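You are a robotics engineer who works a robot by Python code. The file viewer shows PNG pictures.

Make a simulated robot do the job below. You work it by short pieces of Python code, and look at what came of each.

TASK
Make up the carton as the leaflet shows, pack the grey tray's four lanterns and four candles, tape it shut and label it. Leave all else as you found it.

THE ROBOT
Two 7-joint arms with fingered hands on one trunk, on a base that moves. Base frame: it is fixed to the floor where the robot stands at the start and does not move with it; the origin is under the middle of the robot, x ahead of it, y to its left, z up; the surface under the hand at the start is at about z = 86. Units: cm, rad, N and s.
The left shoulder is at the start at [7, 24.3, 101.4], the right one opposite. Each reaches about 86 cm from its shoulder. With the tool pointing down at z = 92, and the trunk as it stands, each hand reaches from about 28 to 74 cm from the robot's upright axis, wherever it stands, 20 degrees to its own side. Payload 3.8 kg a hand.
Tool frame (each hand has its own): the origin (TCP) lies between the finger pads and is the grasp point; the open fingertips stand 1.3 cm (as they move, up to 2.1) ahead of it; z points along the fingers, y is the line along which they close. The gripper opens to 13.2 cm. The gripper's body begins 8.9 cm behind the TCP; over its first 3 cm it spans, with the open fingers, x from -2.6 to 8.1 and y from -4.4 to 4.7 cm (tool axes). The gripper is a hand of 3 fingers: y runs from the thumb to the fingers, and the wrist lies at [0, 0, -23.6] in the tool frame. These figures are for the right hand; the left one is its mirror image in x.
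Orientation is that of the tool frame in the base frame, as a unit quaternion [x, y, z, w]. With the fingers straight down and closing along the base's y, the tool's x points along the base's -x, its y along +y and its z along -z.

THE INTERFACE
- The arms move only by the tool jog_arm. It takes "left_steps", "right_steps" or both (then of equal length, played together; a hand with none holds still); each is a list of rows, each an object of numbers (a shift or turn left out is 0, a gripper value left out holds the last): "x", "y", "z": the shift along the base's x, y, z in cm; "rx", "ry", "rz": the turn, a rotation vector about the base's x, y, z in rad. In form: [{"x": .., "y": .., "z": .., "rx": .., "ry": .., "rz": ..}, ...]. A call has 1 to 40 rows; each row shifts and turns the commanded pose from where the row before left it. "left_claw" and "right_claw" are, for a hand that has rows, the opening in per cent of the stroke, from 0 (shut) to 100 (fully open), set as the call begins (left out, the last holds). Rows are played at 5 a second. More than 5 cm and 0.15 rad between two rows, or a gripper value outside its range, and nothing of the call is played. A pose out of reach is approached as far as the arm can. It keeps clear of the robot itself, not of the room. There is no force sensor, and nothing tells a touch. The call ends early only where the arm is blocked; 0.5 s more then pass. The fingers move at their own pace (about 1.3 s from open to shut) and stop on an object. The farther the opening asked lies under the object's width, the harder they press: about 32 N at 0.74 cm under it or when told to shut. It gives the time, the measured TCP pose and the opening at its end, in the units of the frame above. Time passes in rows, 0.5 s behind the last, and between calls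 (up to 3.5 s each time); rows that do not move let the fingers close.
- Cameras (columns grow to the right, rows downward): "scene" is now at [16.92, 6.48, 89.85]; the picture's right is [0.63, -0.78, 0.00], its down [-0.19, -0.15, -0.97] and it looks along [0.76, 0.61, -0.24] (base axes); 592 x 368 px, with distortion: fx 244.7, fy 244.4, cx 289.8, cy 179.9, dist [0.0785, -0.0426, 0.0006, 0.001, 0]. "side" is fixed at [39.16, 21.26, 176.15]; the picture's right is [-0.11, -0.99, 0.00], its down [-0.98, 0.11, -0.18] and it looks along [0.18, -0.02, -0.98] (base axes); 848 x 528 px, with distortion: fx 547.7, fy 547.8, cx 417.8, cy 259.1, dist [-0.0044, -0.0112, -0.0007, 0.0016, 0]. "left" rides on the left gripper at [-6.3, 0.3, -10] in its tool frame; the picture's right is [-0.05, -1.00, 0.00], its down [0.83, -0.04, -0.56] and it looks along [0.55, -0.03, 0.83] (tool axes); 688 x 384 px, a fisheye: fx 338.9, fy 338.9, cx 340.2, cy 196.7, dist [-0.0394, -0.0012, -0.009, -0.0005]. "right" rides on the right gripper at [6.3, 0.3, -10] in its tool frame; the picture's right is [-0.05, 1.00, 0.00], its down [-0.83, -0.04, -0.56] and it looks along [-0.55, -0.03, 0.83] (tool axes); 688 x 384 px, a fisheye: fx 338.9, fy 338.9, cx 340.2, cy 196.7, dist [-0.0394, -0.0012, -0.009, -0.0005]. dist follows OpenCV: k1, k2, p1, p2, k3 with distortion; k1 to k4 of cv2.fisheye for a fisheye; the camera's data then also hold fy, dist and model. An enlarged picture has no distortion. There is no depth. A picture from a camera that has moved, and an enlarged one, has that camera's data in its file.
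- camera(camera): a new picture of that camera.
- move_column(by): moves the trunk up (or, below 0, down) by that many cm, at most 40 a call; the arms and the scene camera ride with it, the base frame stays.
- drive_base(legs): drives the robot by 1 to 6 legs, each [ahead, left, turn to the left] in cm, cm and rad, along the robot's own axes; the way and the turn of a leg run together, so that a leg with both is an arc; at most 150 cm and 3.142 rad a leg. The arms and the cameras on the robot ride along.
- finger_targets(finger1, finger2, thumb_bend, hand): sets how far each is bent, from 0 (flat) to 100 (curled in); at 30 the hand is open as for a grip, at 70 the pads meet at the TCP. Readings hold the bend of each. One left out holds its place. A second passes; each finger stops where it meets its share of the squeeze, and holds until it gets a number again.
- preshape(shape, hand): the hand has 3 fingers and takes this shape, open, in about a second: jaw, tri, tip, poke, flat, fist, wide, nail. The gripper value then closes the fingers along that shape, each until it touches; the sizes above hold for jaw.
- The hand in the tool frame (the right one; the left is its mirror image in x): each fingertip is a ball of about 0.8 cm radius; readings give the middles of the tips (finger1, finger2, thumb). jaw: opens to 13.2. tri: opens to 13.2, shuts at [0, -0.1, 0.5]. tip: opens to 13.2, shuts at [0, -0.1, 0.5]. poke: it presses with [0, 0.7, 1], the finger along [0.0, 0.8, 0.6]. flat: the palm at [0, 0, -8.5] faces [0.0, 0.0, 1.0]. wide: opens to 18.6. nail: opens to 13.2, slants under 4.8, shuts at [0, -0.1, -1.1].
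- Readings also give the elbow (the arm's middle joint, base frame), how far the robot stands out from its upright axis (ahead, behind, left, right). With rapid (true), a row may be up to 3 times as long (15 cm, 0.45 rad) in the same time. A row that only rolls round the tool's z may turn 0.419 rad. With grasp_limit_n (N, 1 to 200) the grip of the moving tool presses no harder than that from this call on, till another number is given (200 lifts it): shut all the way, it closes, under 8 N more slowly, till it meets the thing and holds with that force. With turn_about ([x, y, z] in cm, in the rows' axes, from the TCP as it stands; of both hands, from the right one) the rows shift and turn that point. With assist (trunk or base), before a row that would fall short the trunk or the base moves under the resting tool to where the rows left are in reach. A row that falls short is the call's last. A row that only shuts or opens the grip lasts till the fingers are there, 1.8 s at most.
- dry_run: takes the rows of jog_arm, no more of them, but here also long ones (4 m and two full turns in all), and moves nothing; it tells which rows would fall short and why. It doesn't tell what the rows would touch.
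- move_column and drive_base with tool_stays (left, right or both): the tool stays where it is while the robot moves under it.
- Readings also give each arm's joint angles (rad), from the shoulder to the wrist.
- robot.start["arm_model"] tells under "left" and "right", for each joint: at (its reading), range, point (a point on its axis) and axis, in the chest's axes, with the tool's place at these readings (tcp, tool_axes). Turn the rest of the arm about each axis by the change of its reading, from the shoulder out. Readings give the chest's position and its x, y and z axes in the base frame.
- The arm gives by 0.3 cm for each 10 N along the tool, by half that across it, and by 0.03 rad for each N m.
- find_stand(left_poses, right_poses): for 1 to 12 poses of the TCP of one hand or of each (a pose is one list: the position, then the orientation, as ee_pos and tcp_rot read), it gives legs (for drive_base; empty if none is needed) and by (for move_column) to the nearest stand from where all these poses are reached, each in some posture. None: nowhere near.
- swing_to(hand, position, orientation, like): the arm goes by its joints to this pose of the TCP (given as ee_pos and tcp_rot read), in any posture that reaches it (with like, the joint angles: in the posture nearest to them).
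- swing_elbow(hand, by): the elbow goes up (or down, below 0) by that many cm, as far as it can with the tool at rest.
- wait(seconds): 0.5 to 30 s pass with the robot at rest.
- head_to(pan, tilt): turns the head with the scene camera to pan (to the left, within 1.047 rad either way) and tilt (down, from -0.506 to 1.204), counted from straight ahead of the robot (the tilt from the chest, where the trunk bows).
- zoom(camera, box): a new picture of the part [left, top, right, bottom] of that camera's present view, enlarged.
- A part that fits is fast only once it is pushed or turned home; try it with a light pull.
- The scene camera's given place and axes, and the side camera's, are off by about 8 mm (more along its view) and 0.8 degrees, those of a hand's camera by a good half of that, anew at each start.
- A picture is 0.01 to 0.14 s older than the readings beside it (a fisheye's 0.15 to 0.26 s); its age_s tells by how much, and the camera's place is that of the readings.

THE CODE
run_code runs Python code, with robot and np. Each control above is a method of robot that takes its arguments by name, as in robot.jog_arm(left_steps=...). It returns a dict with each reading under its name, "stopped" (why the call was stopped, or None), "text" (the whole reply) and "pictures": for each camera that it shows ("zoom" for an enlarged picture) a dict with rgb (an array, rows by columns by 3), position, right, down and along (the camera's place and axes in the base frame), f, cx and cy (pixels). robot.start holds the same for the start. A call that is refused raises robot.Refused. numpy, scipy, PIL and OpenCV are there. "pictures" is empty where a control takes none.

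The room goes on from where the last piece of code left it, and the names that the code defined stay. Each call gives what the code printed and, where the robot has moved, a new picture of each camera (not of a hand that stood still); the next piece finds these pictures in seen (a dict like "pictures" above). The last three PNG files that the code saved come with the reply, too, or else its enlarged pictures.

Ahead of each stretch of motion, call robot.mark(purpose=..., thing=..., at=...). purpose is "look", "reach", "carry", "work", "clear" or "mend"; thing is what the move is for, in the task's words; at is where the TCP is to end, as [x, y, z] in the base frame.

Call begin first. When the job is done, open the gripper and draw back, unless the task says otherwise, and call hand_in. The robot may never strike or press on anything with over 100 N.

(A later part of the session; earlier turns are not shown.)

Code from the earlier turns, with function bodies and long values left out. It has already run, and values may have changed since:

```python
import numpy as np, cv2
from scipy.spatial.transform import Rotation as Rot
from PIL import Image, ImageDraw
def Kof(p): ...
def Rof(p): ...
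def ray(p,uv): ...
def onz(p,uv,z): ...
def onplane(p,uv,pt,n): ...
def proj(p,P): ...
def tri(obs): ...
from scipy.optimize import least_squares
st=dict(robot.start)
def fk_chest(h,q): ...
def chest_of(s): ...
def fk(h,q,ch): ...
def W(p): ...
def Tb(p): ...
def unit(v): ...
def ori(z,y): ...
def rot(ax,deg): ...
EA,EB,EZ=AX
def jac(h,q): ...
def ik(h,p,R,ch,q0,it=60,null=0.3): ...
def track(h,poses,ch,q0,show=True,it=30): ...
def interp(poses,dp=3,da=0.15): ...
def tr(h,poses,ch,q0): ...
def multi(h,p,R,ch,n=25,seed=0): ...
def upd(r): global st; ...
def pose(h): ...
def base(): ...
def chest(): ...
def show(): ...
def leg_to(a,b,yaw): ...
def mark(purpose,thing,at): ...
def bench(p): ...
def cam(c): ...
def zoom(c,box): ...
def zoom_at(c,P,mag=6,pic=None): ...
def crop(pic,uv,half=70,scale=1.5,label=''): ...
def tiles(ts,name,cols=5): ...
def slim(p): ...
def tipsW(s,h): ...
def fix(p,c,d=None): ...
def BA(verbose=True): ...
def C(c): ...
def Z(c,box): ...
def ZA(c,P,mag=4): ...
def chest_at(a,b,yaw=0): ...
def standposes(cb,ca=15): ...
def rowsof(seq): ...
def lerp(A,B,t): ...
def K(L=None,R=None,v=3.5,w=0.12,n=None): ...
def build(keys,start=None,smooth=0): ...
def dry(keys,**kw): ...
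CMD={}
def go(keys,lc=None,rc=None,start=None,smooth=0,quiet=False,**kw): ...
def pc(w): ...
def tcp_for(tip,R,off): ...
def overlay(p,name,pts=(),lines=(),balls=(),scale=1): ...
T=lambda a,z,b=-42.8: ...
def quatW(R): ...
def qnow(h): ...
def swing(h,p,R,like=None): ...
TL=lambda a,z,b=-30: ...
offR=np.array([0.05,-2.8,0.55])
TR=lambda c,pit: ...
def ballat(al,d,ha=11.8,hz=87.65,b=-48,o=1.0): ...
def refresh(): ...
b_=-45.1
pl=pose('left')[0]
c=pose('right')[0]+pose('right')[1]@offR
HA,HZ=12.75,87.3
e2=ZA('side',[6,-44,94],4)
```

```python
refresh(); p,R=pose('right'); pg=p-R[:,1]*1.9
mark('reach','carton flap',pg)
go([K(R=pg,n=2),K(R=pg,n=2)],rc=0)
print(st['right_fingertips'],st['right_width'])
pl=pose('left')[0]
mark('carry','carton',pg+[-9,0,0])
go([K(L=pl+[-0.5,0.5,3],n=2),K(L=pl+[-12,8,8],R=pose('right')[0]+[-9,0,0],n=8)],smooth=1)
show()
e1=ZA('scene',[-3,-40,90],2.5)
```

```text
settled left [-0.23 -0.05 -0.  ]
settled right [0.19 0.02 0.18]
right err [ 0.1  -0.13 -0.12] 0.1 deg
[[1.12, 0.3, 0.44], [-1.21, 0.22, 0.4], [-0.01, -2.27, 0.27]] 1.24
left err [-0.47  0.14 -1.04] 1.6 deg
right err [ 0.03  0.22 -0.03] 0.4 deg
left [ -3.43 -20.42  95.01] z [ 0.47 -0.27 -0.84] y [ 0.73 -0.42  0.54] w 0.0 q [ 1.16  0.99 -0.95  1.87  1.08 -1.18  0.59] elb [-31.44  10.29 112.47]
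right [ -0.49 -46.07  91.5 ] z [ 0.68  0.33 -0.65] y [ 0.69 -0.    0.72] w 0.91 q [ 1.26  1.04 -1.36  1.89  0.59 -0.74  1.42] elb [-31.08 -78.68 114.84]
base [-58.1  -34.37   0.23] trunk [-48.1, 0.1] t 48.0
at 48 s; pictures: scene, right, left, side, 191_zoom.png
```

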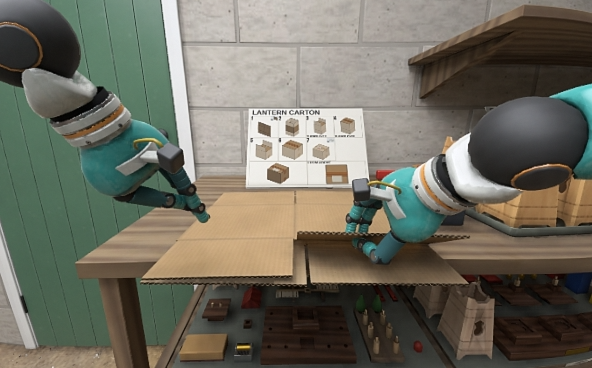

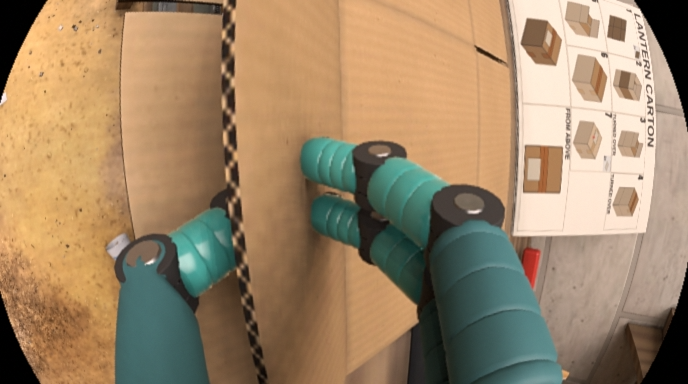

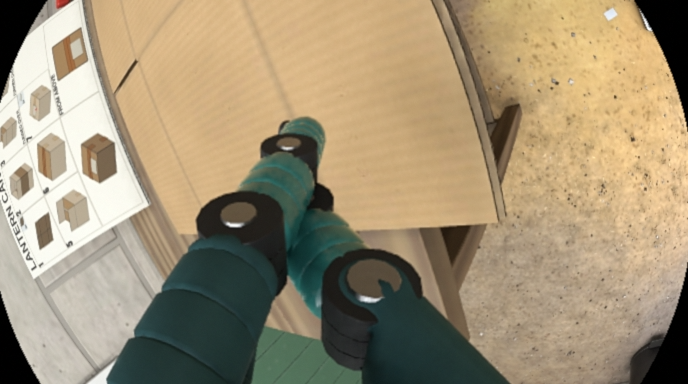

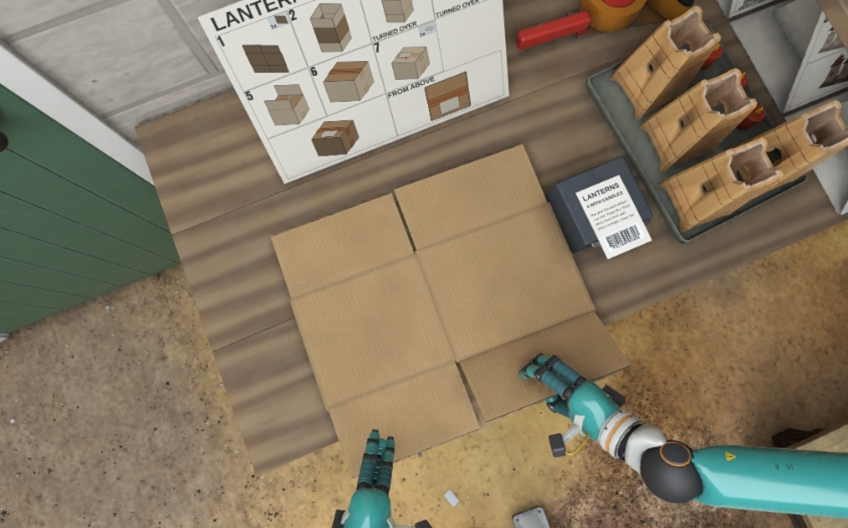

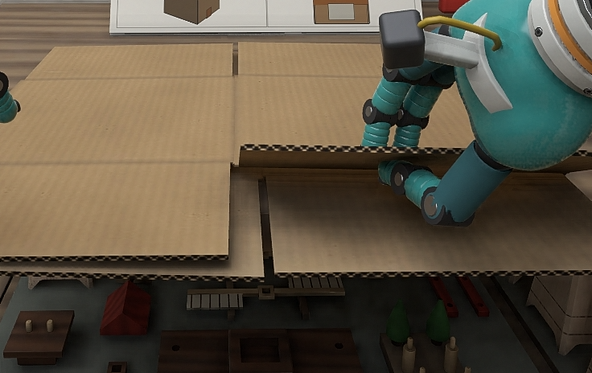

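```python
refresh(); print(st['right_fingertips'],tipsW(st,'right'))
f1=ZA('scene',[-4,-37,88.5],5); f2=ZA('side',[-3,-37,88],6); f3=ZA('right',[-5,-38,89],2)
```

```text
settled left [-0.18 -0.07 -0.09]
settled right [ 0.13  0.04 -0.04]
[[1.14, -0.35, 0.23], [-1.21, -0.31, 0.19], [0.08, -1.78, 0.19]] [[ -0.72 -44.88  91.32]
 [ -0.14 -47.1   90.83]
 [ -1.47 -45.89  90.06]]
at 48 s; pictures: 196_zoom.png, 198_zoom.png, 200_zoom.png
```

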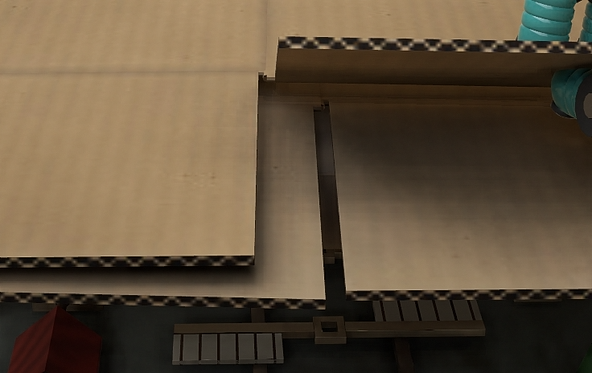

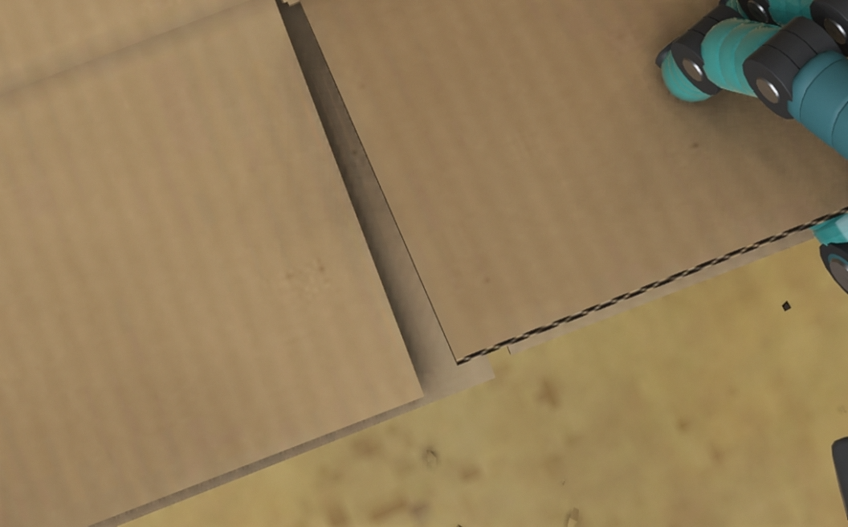

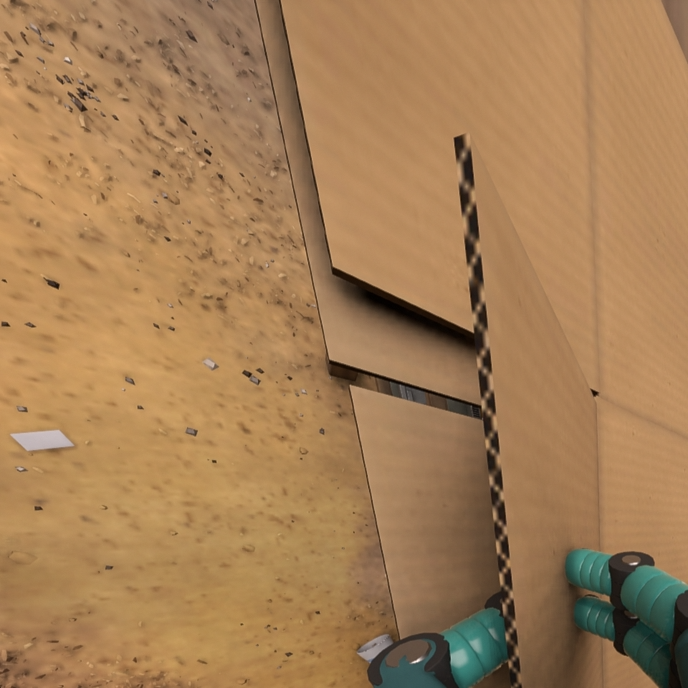

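```python
for n,ob in dict(LL=[(f1,(325,299)),(f2,(494,377)),(f3,(329,360))],LR=[(f1,(345,291)),(f2,(511,353)),(f3,(349,385))],UL=[(f1,(254,255)),(f2,(423,398)),(f3,(333,268))],UR=[(f1,(279,37)),(f2,(457,359)),(f3,(469,134))],hinge=[(f1,(272,79)),(f3,(597,391))],lowhinge=[(f1,(325,104))]*1+[(f1,(325,104))]).items():
    if n!='lowhinge': print(n,tri(ob))
sd=C('side'); print(onz(sd,[(272,236),(394,193),(523,145),(291,299),(330,410),(596,312),(457,361),(415,251)],87.5))
```

```text
LL (array([ -6.68, -37.75,  86.56]), [0.14, 0.14, 0.25])
LR (array([ -6.3 , -38.36,  86.55]), [0.14, 0.14, 0.24])
UL (array([ -6.25, -35.74,  87.65]), [0.16, 0.12, 0.24])
UR (array([ -4.8 , -36.44,  93.63]), [0.16, 0.08, 0.2])
hinge (array([  3.77, -36.48,  88.07]), [0.04, 0.04])
[[ 35.11 -15.79  87.5 ]
 [ 34.4  -37.35  87.5 ]
 [ 34.05 -61.05  87.5 ]
 [ 24.02 -15.16  87.5 ]
 [  5.22 -14.91  87.5 ]
 [  3.41 -60.35  87.5 ]
 [  4.7  -36.38  87.5 ]
 [ 23.82 -36.89  87.5 ]]
at 48 s; pictures: none, as the robot has not moved
```

```python
Rl0=rot(EZ,-4)@ori(EA,EZ)
keys=[K(L=([-12,-25,94],rot(EZ,-18)@rot(EB,25)@ori(EA,EZ))),K(L=([-12.5,-34,87],rot(EZ,-8)@rot(EB,3)@ori(EA,EZ))),K(L=([-9.5,-38.0,85.6],Rl0),v=2)]
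dry(keys+[K(L=[-2,-38.4,85.5])])
mark('reach','carton lower flap',[-9.5,-38,85.6])
r=upd(robot.preshape(shape='jaw',hand='left'))
go(keys,lc=pc(3.5),smooth=2); refresh(); show(); print(st['left_fingertips'],tipsW(st,'left'))
f1=ZA('scene',[-6,-38,88.5],2.5); f2=ZA('side',[-6,-38,88],4)
```

```text
15 rows: every row is in reach
left fingertips at the last pose, as now bent (base frame): [[34.3, 10.2, 87.1], [33.9, 12.5, 87.9], [32.6, 11.0, 87.9]]
left err [-0.22  0.13  0.1 ] 0.5 deg
settled right [ 0.13  0.04 -0.05]
left [ -9.72 -37.84  85.64] z [ 1.   -0.07  0.01] y [-0.01 -0.    1.  ] w 3.52 q [ 0.6   0.21 -1.23  1.57 -1.1  -1.28  1.62] elb [-41.33  -7.63  89.86]
right [ -0.35 -46.04  91.47] z [ 0.68  0.34 -0.65] y [ 0.69 -0.    0.72] w 0.91 q [ 1.26  1.04 -1.36  1.89  0.59 -0.74  1.42] elb [-31.31 -78.87 114.9 ]
base [-58.1  -34.37   0.23] trunk [-48.1, 0.1] t 51.8
[[-1.21, 2.49, 0.52], [1.21, 2.5, 0.54], [0.03, -2.72, 0.4]] [[ -9.3  -39.1   88.13]
 [ -9.12 -36.68  88.14]
 [ -9.31 -37.83  82.92]]
at 52 s; pictures: scene, left, side, 208_zoom.png, 210_zoom.png
```

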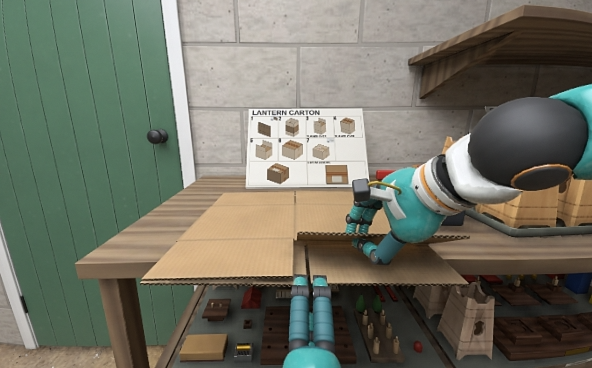

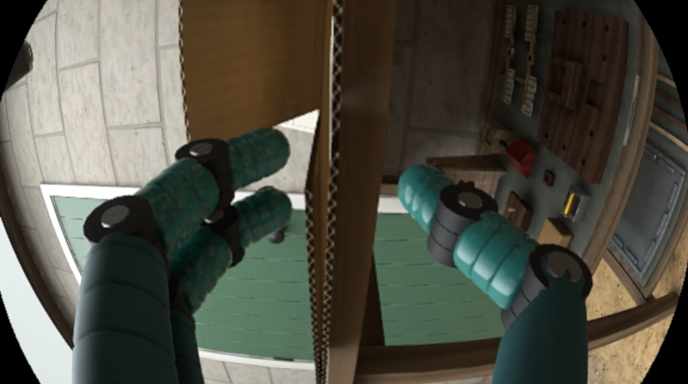

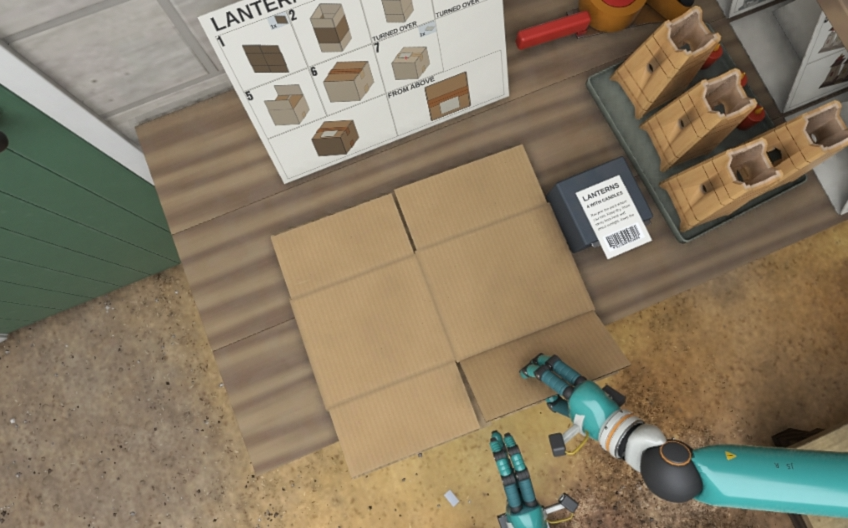

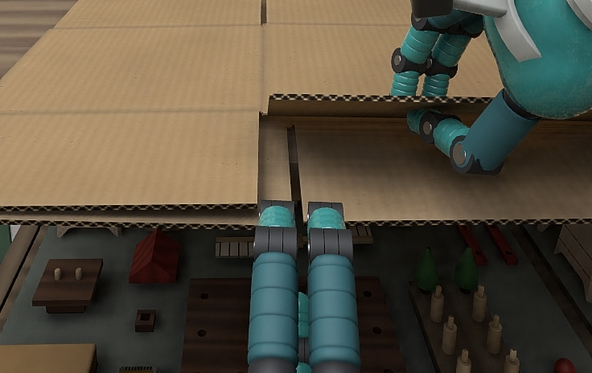

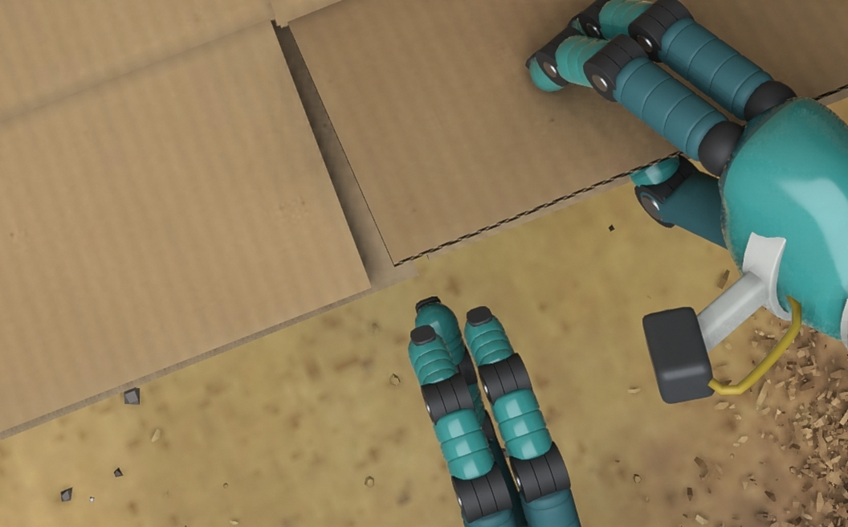

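```python
PR0,RR0=pose('right'); SW=21.6; CY=rot(EZ,-2); PH0=3.5
def topd(ph): return CY@np.array([0,SW*(np.cos(np.radians(PH0))-np.cos(np.radians(ph))),SW*(np.sin(np.radians(ph))-np.sin(np.radians(PH0)))])
mark('reach','carton lower flap',[-2,-38.4,85])
go([K(L=([-6.5,-38.3,85.5],Rl0),v=2),K(L=[-3,-38.4,85.25],v=1.5),K(L=[-2,-38.45,85.0],n=2)],smooth=1)
mark('work','carton',PR0+topd(22))
go([K(R=PR0+topd(ph),n=2) for ph in (7,12,17,22)]); refresh(); show(); print(st['left_fingertips'],st['right_fingertips'])
f1=ZA('scene',[-3,-36,91],1.7)
```

```text
left err [ 0.12 -0.12 -0.09] 0.4 deg
right err [-0.12 -0.06 -0.14] 0.2 deg
settled left [-0.1   0.17 -0.06]
left [ -2.01 -38.35  84.86] z [ 1.   -0.07 -0.  ] y [0.   0.01 1.  ] w 3.63 q [ 0.73  0.15 -1.15  1.31 -1.03 -1.14  1.74] elb [-37.66 -10.21  91.74]
right [ -0.33 -44.6   98.21] z [ 0.68  0.34 -0.65] y [0.69 0.   0.72] w 0.91 q [ 1.39  1.07 -1.32  1.95  0.76 -0.84  1.37] elb [-30.8  -78.69 118.4 ]
base [-58.1  -34.37   0.23] trunk [-48.1, 0.1] t 55.6
[[-1.24, 2.71, 0.42], [1.17, 2.56, 0.5], [0.03, -2.72, 0.4]] [[1.14, -0.35, 0.23], [-1.21, -0.31, 0.19], [0.08, -1.78, 0.19]]
at 56 s; pictures: scene, right, left, side, 217_zoom.png
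```

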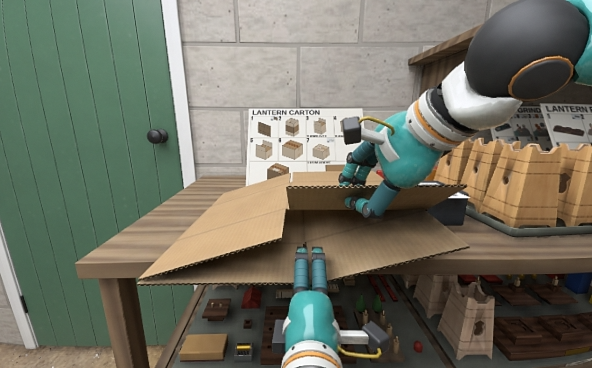

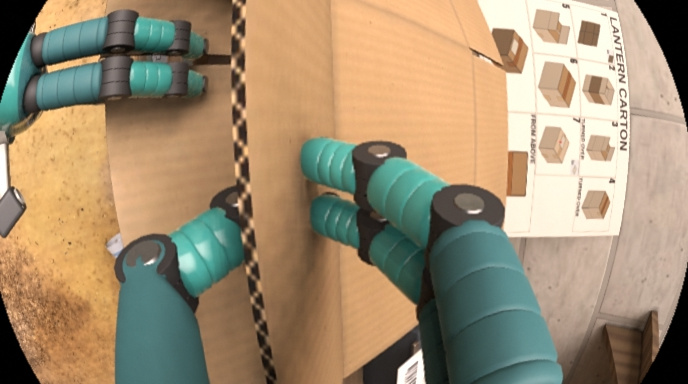

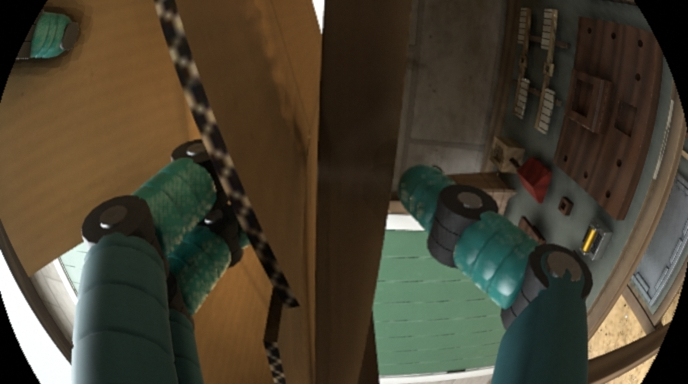

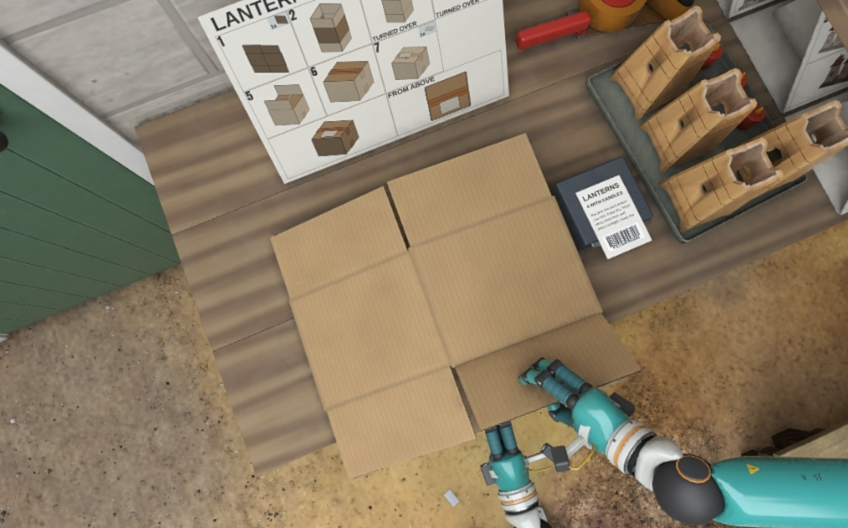

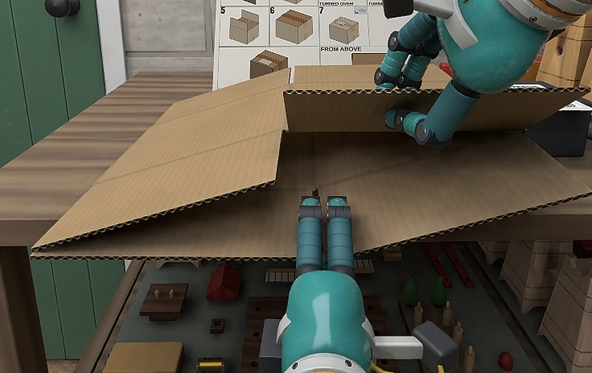

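```python
Rl=rot(EZ,-20)@ori(EA,EZ)
mark('work','carton',PR0+topd(48))
go([K(R=PR0+topd(27),L=[-2,-37.3,85.0],n=2),K(R=PR0+topd(34),L=([-2,-35,85.0],rot(EZ,-8)@ori(EA,EZ)),n=2),K(R=PR0+topd(41),L=([-1.9,-32,85.0],rot(EZ,-14)@ori(EA,EZ)),n=2),K(R=PR0+topd(48),L=([-1.8,-28.8,85.0],Rl),n=3)],smooth=1)
refresh(); print(st['left_fingertips'],tipsW(st,'left'))
f1=ZA('scene',[-3,-32,93],1.7)
```

```text
left err [ 0.2  -0.41  0.16] 0.2 deg
right err [0.06 0.05 0.08] 0.2 deg
settled left [-0.1   0.14 -0.05]
[[-1.19, 2.57, 0.54], [1.17, 2.56, 0.5], [0.03, -2.72, 0.4]] [[ -1.61 -30.36  87.68]
 [ -0.84 -28.13  87.67]
 [ -1.32 -29.18  82.39]]
at 58 s; pictures: scene, right, left, side, 223_zoom.png
```

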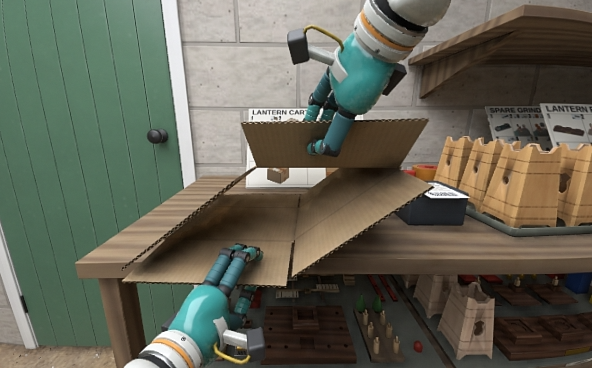

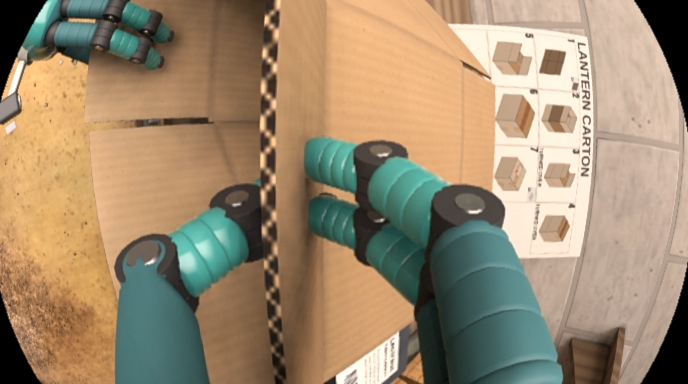

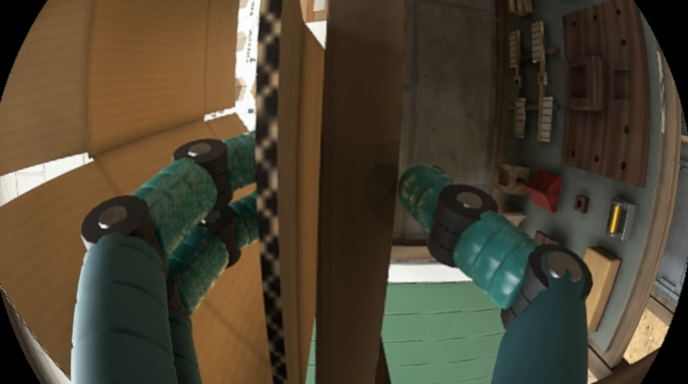

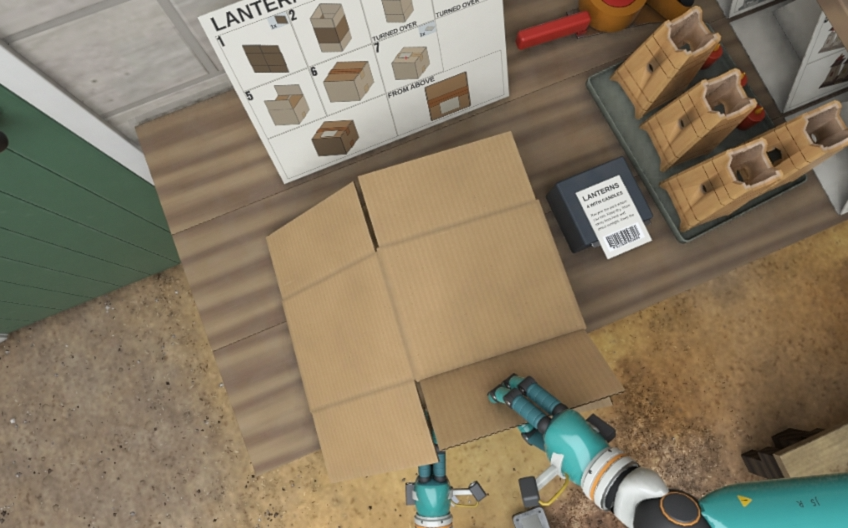

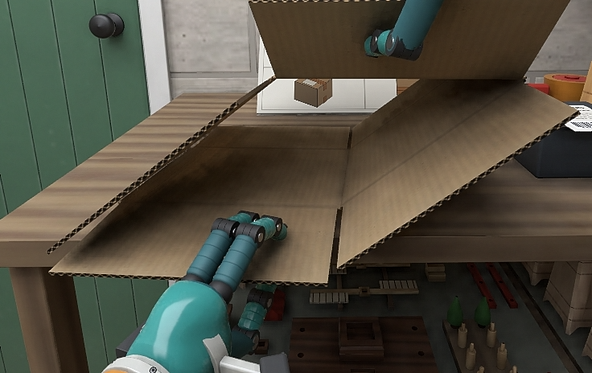

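```python
p,R=pose('left'); mark('reach','carton lower flap',p+[-0.1,0,1.6])
go([K(L=p+[-0.1,0,1.6],n=2),K(L=p+[-0.1,0,1.6],n=3)],lc=0); refresh()
print(st['left_fingertips'],st['left_width'],tipsW(st,'left'),st['right_fingertips'],tipsW(st,'right'))
sd=C('side'); scn=C('scene'); f1=ZA('scene',[-3,-34,96],1.4)
Image.fromarray(f1['rgb']).resize((1184,746),Image.BICUBIC).save('o1.png'); f2=Z('side',[200,110,700,490]); Image.fromarray(f2['rgb']).save('o2.png')
```

```text
left err [ 0.1  -0.02 -0.11] 0.0 deg
settled right [ 0.09 -0.15  0.15]
[[-1.24, 2.69, 0.55], [1.21, 2.6, 0.67], [-0.04, -0.69, 0.37]] 1.66 [[ -1.6  -30.45  89.36]
 [ -0.65 -28.19  89.27]
 [ -1.37 -29.27  85.98]] [[1.22, -0.41, 0.24], [-1.23, -0.34, 0.22], [0.08, -1.78, 0.19]] [[ -0.54 -37.81 106.24]
 [  0.09 -40.12 105.74]
 [ -1.25 -38.9  105.02]]
at 60 s; pictures: scene, left, side, o1.png, o2.png
```

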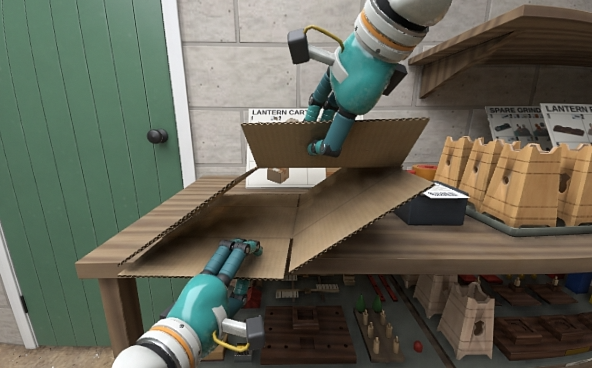

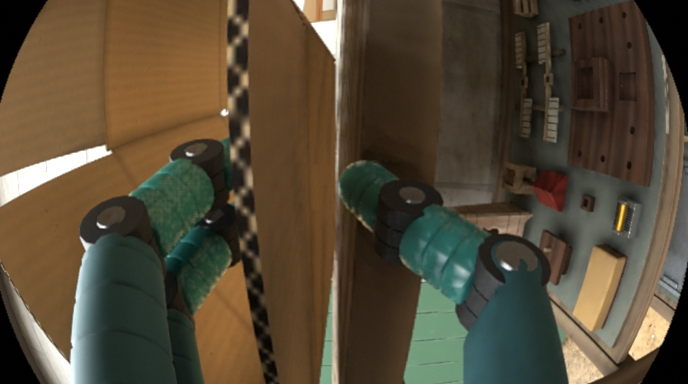

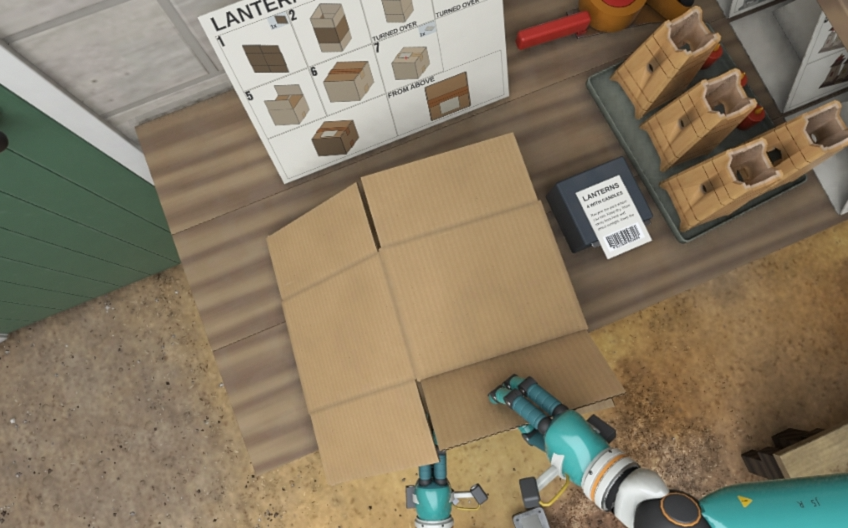

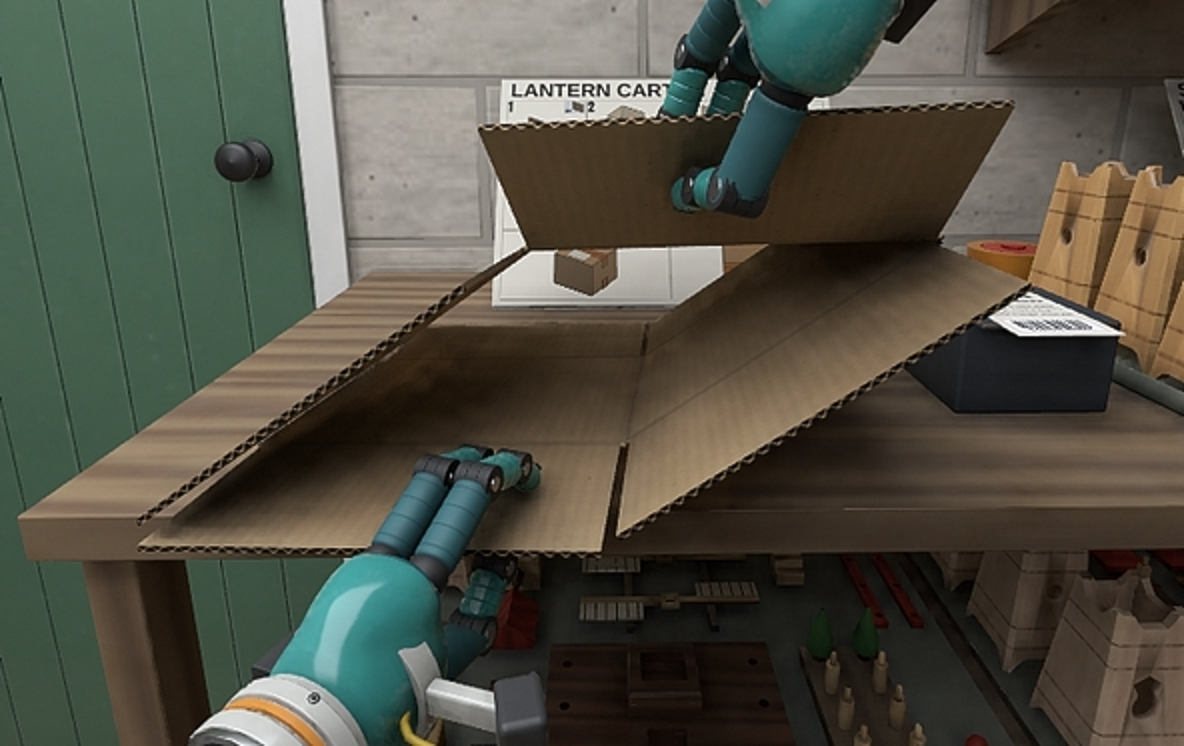

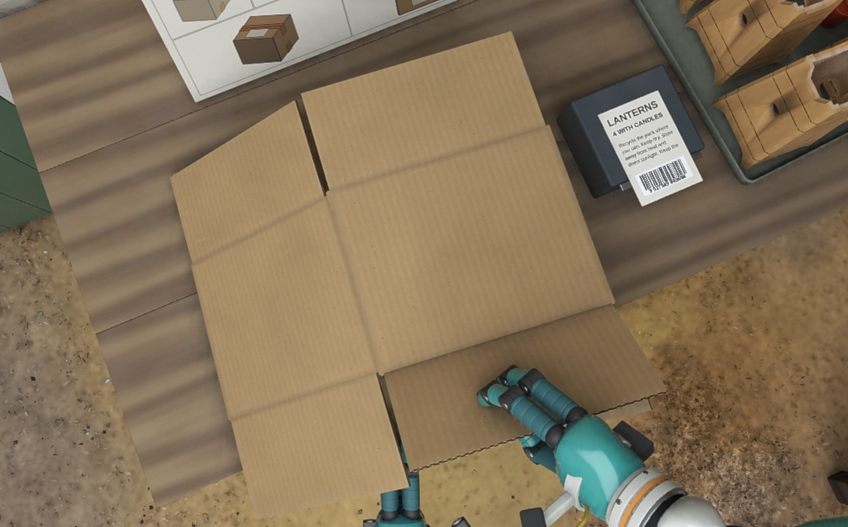

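```python
refresh(); lp=C('left'); overlay(lp,'o1.png',balls=tipsW(st,'left'))
# carton model: frame at the near end of the bottom long panel's left edge; x along the tube, y to the left, z up
LL_,SW_,HH,FL_=23.9,21.6,19.4,10.7
def tube(x):
    R=Rot.from_euler('zyx',x[3:6],degrees=True).as_matrix(); ph=np.radians(x[6]); o=x[:3]
    c={'BL':[0,0],'BR':[-LL_,0],'TL':[-SW_*np.cos(ph),SW_*np.sin(ph)],'TR':[-LL_-SW_*np.cos(ph),SW_*np.sin(ph)]}; P={}
    for k,(y,z) in c.items():
        for n,xx in(('n',0),('f',HH),('N',-FL_),('F',HH+FL_)): P[k+n]=o+R@[xx,y,z]
    return P
def fit_tube(obs,x0):
    o=least_squares(lambda x:np.concatenate([(proj(p,tube(x)[k])-np.array(uv))/p['f']*np.linalg.norm(tube(x)[k]-p['position']) for p,k,uv in obs]),x0,loss='soft_l1',f_scale=0.3)
    print('tube',o.x,'res cm',np.abs(o.fun).max().round(2)); return o.x
XT=fit_tube([(f2,'TLn',(381,374)),(f2,'TRn',(613,303)),(f2,'TLf',(328,193)),(f2,'TRf',(550,124)),(f2,'BLn',(230,419)),(f2,'BLf',(193,264)),(f2,'TRF',(513,30)),(f2,'TLF',(300,96)),
 (f1,'TLn',(264,124)),(f1,'TRn',(471,120)),(f1,'BRn',(312,221)),(f1,'BRF',(323,161)),(f1,'BLn',(129,222))],[4,-14,87,0,0,0,42])
for k,v in tube(XT).items(): print(k,v)
```

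```text
settled right [ 0.01  0.16 -0.05]
tube [  5.51 -12.06  88.35  -5.13   3.3   -2.34  32.86] res cm 0.53
BLn [  5.51 -12.06  88.35]
BLf [ 24.8  -13.84  87.31]
BLN [ -5.13 -11.08  88.93]
BLF [ 35.44 -14.82  86.74]
BRn [  3.38 -35.84  89.45]
BRf [ 22.67 -37.62  88.41]
BRN [ -7.26 -34.86  90.02]
BRF [ 33.31 -38.6   87.83]
TLn [  4.57 -29.64 100.87]
TLf [ 23.86 -31.42  99.83]
TLN [ -6.07 -28.66 101.45]
TLF [ 34.5  -32.4   99.26]
TRn [  2.44 -53.42 101.97]
TRf [ 21.73 -55.2  100.93]
TRN [ -8.2  -52.44 102.54]
TRF [ 32.37 -56.18 100.35]
at 60 s; pictures: o1.png
```

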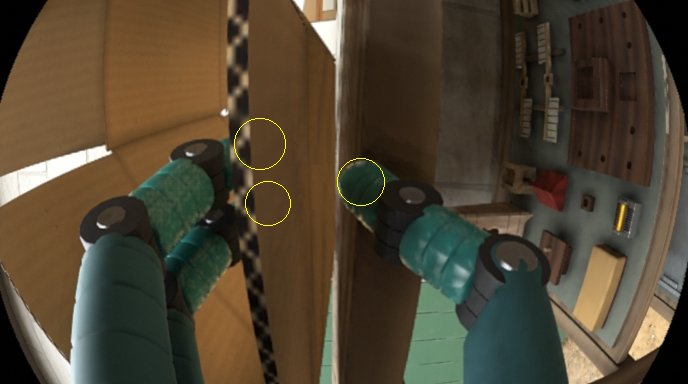

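```python
r=upd(robot.wait(seconds=1.5)); print(st['left_fingertips'],st['left_width'],st['left_bend'],st['right_fingertips'],st['right_bend'],st['right_width'])
lp=C('left'); overlay(lp,'o1.png',balls=tipsW(st,'left'))
```

```text
[[-1.2, 1.82, 0.38], [1.24, 1.78, 0.39], [0.01, 0.37, -0.22]] 1.22 [64.0, 65.0, 77.0] [[1.22, -0.3, 0.18], [-1.23, -0.34, 0.22], [0.08, -1.78, 0.19]] [75.0, 75.0, 62.0] 0.85
at 61 s; pictures: scene, side, o1.png
```

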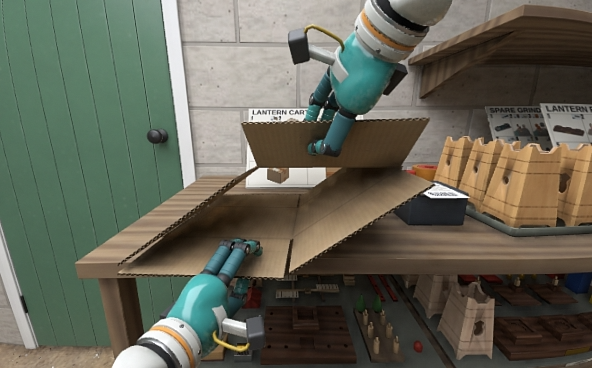

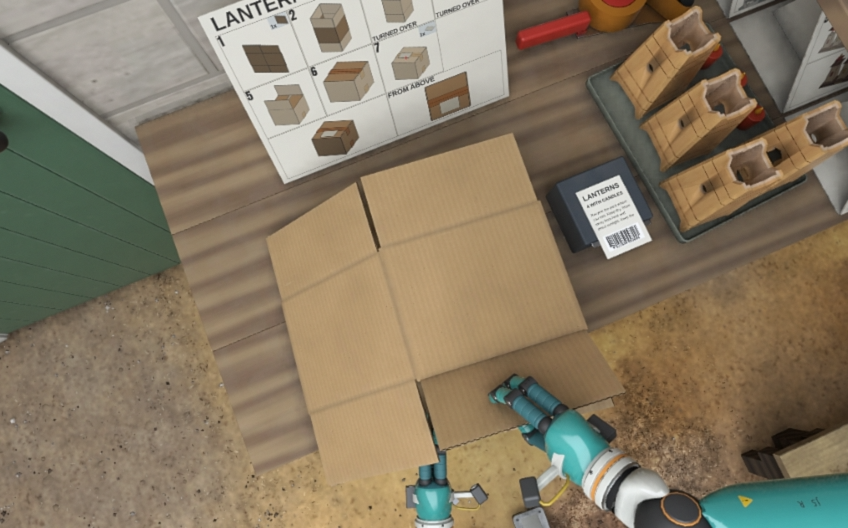

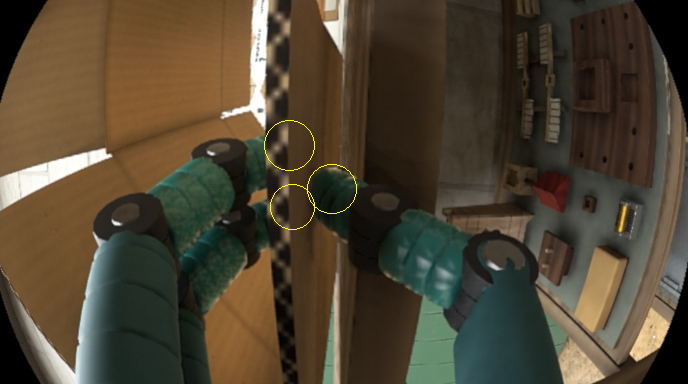

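```python
refresh()
def pinch_off(h):
    t=np.array(st[h+'_fingertips']); return ((t[0]+t[1])/2+t[2])/2
oL,oR=pinch_off('left'),pinch_off('right'); pL,RL=pose('left'); pR,RR=pose('right'); print(pL+RL@oL,pR+RR@oR)
Y0=rot(EZ,-5.1); RLc=Y0.T@RL; RRc=Y0.T@RR     # hands in the carton's frame
def hold(o,Rc,ph,al,pit,be=0,pitL=0):
    a_,p_,b2=np.radians([al,ph,be])
    PR=np.array([-5.85*np.cos(a_),-SW_*np.cos(p_)-9.7,SW_*np.sin(p_)+5.85*np.sin(a_)]); PL=np.array([-5.7*np.cos(b2),-LL_+6.16,-5.7*np.sin(b2)])
    R1=Rc@rot(EB,pit-44)@RRc; R2=Rc@rot(EB,-pitL)@RLc
    return (np.array(o)+Rc@PL-R2@oL,R2),(np.array(o)+Rc@PR-R1@oR,R1)
def KH(*a,n=None,v=2.5,**k): L,R=hold(*a,**k); return K(L=L,R=R,n=n,v=v)
print(hold([5.5,-12.06,87.75],Y0,39,40,44)[0][0]-pL,hold([5.5,-12.06,87.75],Y0,39,40,44)[1][0]-pR)
O1=np.array([4.0,-15.0,86.45]); keys=[]
for i,ph in enumerate((48,60,72,84,96,108,120)):
    s_=min(1,(i+1)/3); keys.append(KH(np.array([5.5,-12.06,86.9])*(1-s_)+O1*s_,rot(EZ,-5.1*(1-s_)),ph,np.interp(ph,[40,90,120],[42,20,10]),np.interp(ph,[40,90,120],[44,20,10]),n=2))
dry(keys)
```

```text
settled left [-0.19  0.05  0.09]
settled right [ 0.14 -0.02  0.17]
[ -1.7  -29.17  87.91] [ -0.68 -38.8  105.53]
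[-0.05 -0.05 -0.16] [-0.64  0.75 -0.42]
14 rows: every row is in reach
left fingertips at the last pose, as now bent (base frame): [[31.4, 15.3, 87.0], [31.5, 17.7, 87.0], [30.9, 16.5, 85.6]]
right fingertips at the last pose, as now bent (base frame): [[25.1, 35.4, 106.8], [26.6, 33.5, 106.6], [25.7, 34.3, 105.3]]
at 61 s; pictures: scene, side
```

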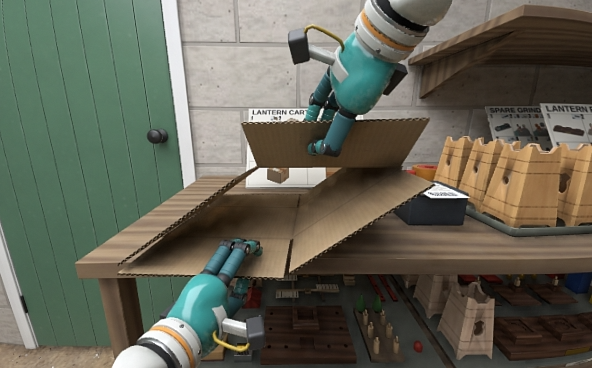

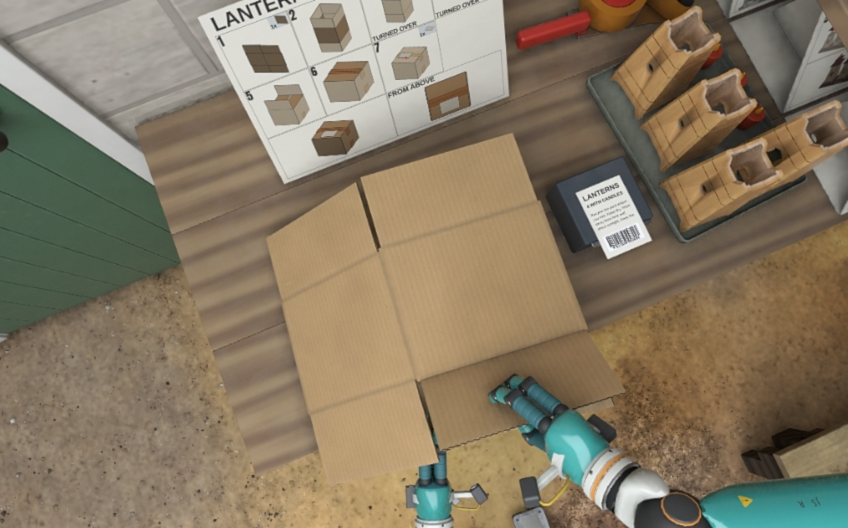

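```python
mark('work','carton',keys[4]['right'][0])
go(keys[:5],smooth=1); refresh(); print(st['left_fingertips'],st['right_fingertips']); show()
```

```text
left err [ 0.28  0.36 -0.13] 0.6 deg
right err [-0.43  0.01 -0.06] 0.3 deg
settled right [ 0.08 -0.05  0.17]
[[-1.19, 1.84, 0.4], [1.24, 1.61, 0.34], [-0.01, 0.35, -0.15]] [[1.2, -0.42, 0.26], [-1.23, -0.34, 0.22], [0.08, -1.78, 0.19]]
left [ -1.58 -32.41  85.26] z [ 0.97 -0.26 -0.01] y [ 0.01 -0.    1.  ] w 0.97 q [ 0.71  0.45 -1.18  1.53 -1.01 -0.92  1.83] elb [-37.4   -0.64  93.55]
right [ -1.75 -22.54 110.9 ] z [ 0.87  0.4  -0.3 ] y [0.3  0.06 0.95] w 0.88 q [ 1.64  0.55 -1.34  1.85  0.3  -1.2   1.6 ] elb [-23.05 -61.6  120.19]
base [-58.1  -34.37   0.23] trunk [-48.1, 0.1] t 63.7
at 64 s; pictures: scene, right, left, side
```

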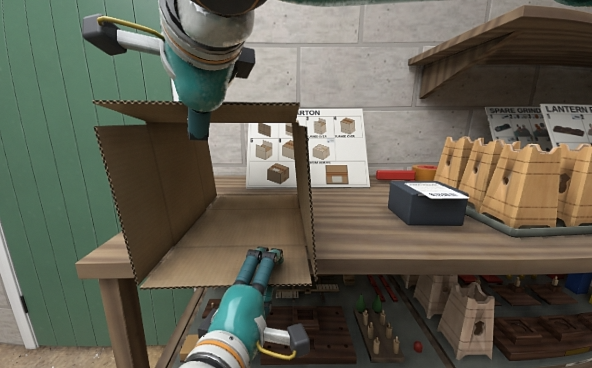

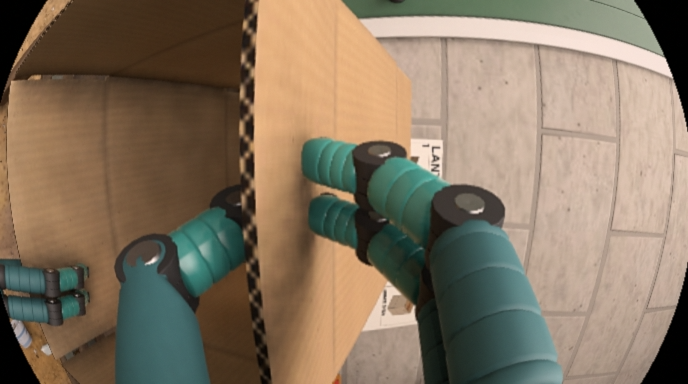

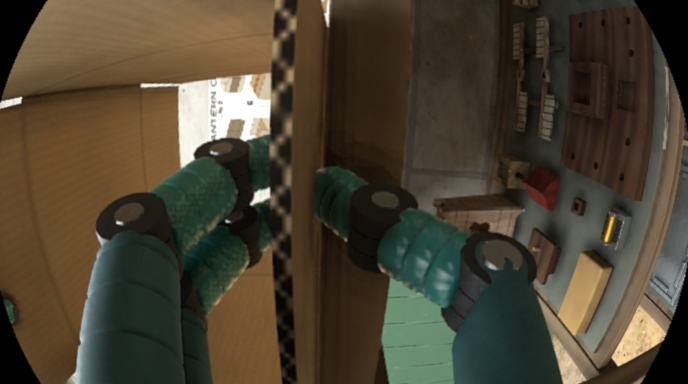

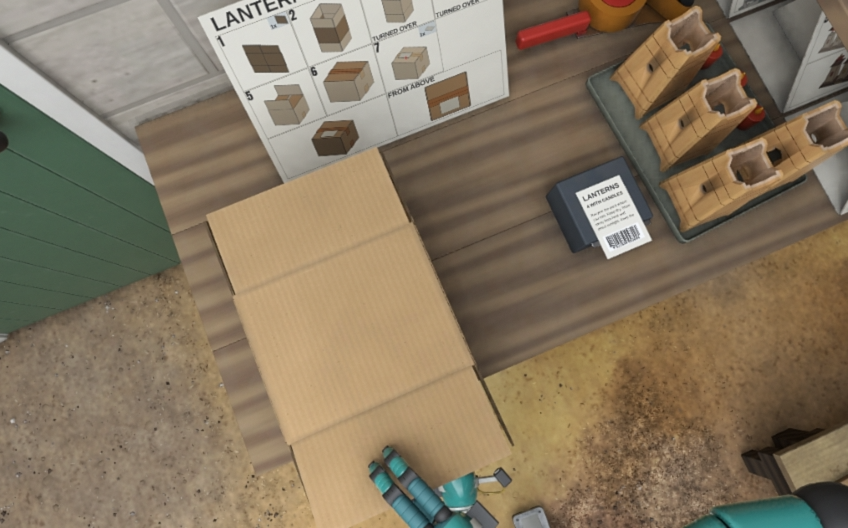

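```python
def HK(ph,n=None):
    return KH(O1,np.eye(3),ph,np.interp(ph,[40,90,120],[42,14,10]),np.interp(ph,[40,90,120],[44,14,10]),n=n)
mark('work','carton',HK(120)['right'][0])
go([HK(108,2),HK(120,3),HK(120,2)],start=CMD.copy())
g1=C('scene'); g2=C('side'); print(st['left_fingertips'],st['right_fingertips'])
mark('work','carton',HK(90)['right'][0])
go([HK(105,2),HK(90,3)],start=CMD.copy())
g3=C('scene'); g4=C('side')
go([HK(90,3)],start=CMD.copy(),rc=pc(2.6)); refresh()
g5=C('scene'); g6=C('side'); print(st['left_fingertips'],st['right_fingertips'])
Image.fromarray(np.vstack([g1['rgb'],g3['rgb'],g5['rgb']])).save('o1.png')
```

```text
left err [ 0.13  0.05 -0.07] 0.6 deg
right err [-0.14 -0.09  0.2 ] 0.1 deg
[[-1.19, 1.84, 0.4], [1.24, 1.61, 0.34], [-0.01, 0.35, -0.15]] [[1.2, -0.42, 0.26], [-1.23, -0.34, 0.22], [0.08, -1.78, 0.19]]
left err [0.12 0.12 0.14] 0.5 deg
right err [-0.07 -0.21  0.19] 0.3 deg
left err [0.07 0.07 0.03] 0.5 deg
right err [ 0.08 -0.13  0.14] 0.4 deg
settled right [0.03 0.1  0.2 ]
[[-1.19, 1.84, 0.4], [1.24, 1.61, 0.34], [0.0, 0.43, -0.11]] [[1.17, 2.13, 0.48], [-1.25, 2.02, 0.46], [-0.05, -2.77, 0.45]]
at 69 s; pictures: scene, right, side, o1.png
```

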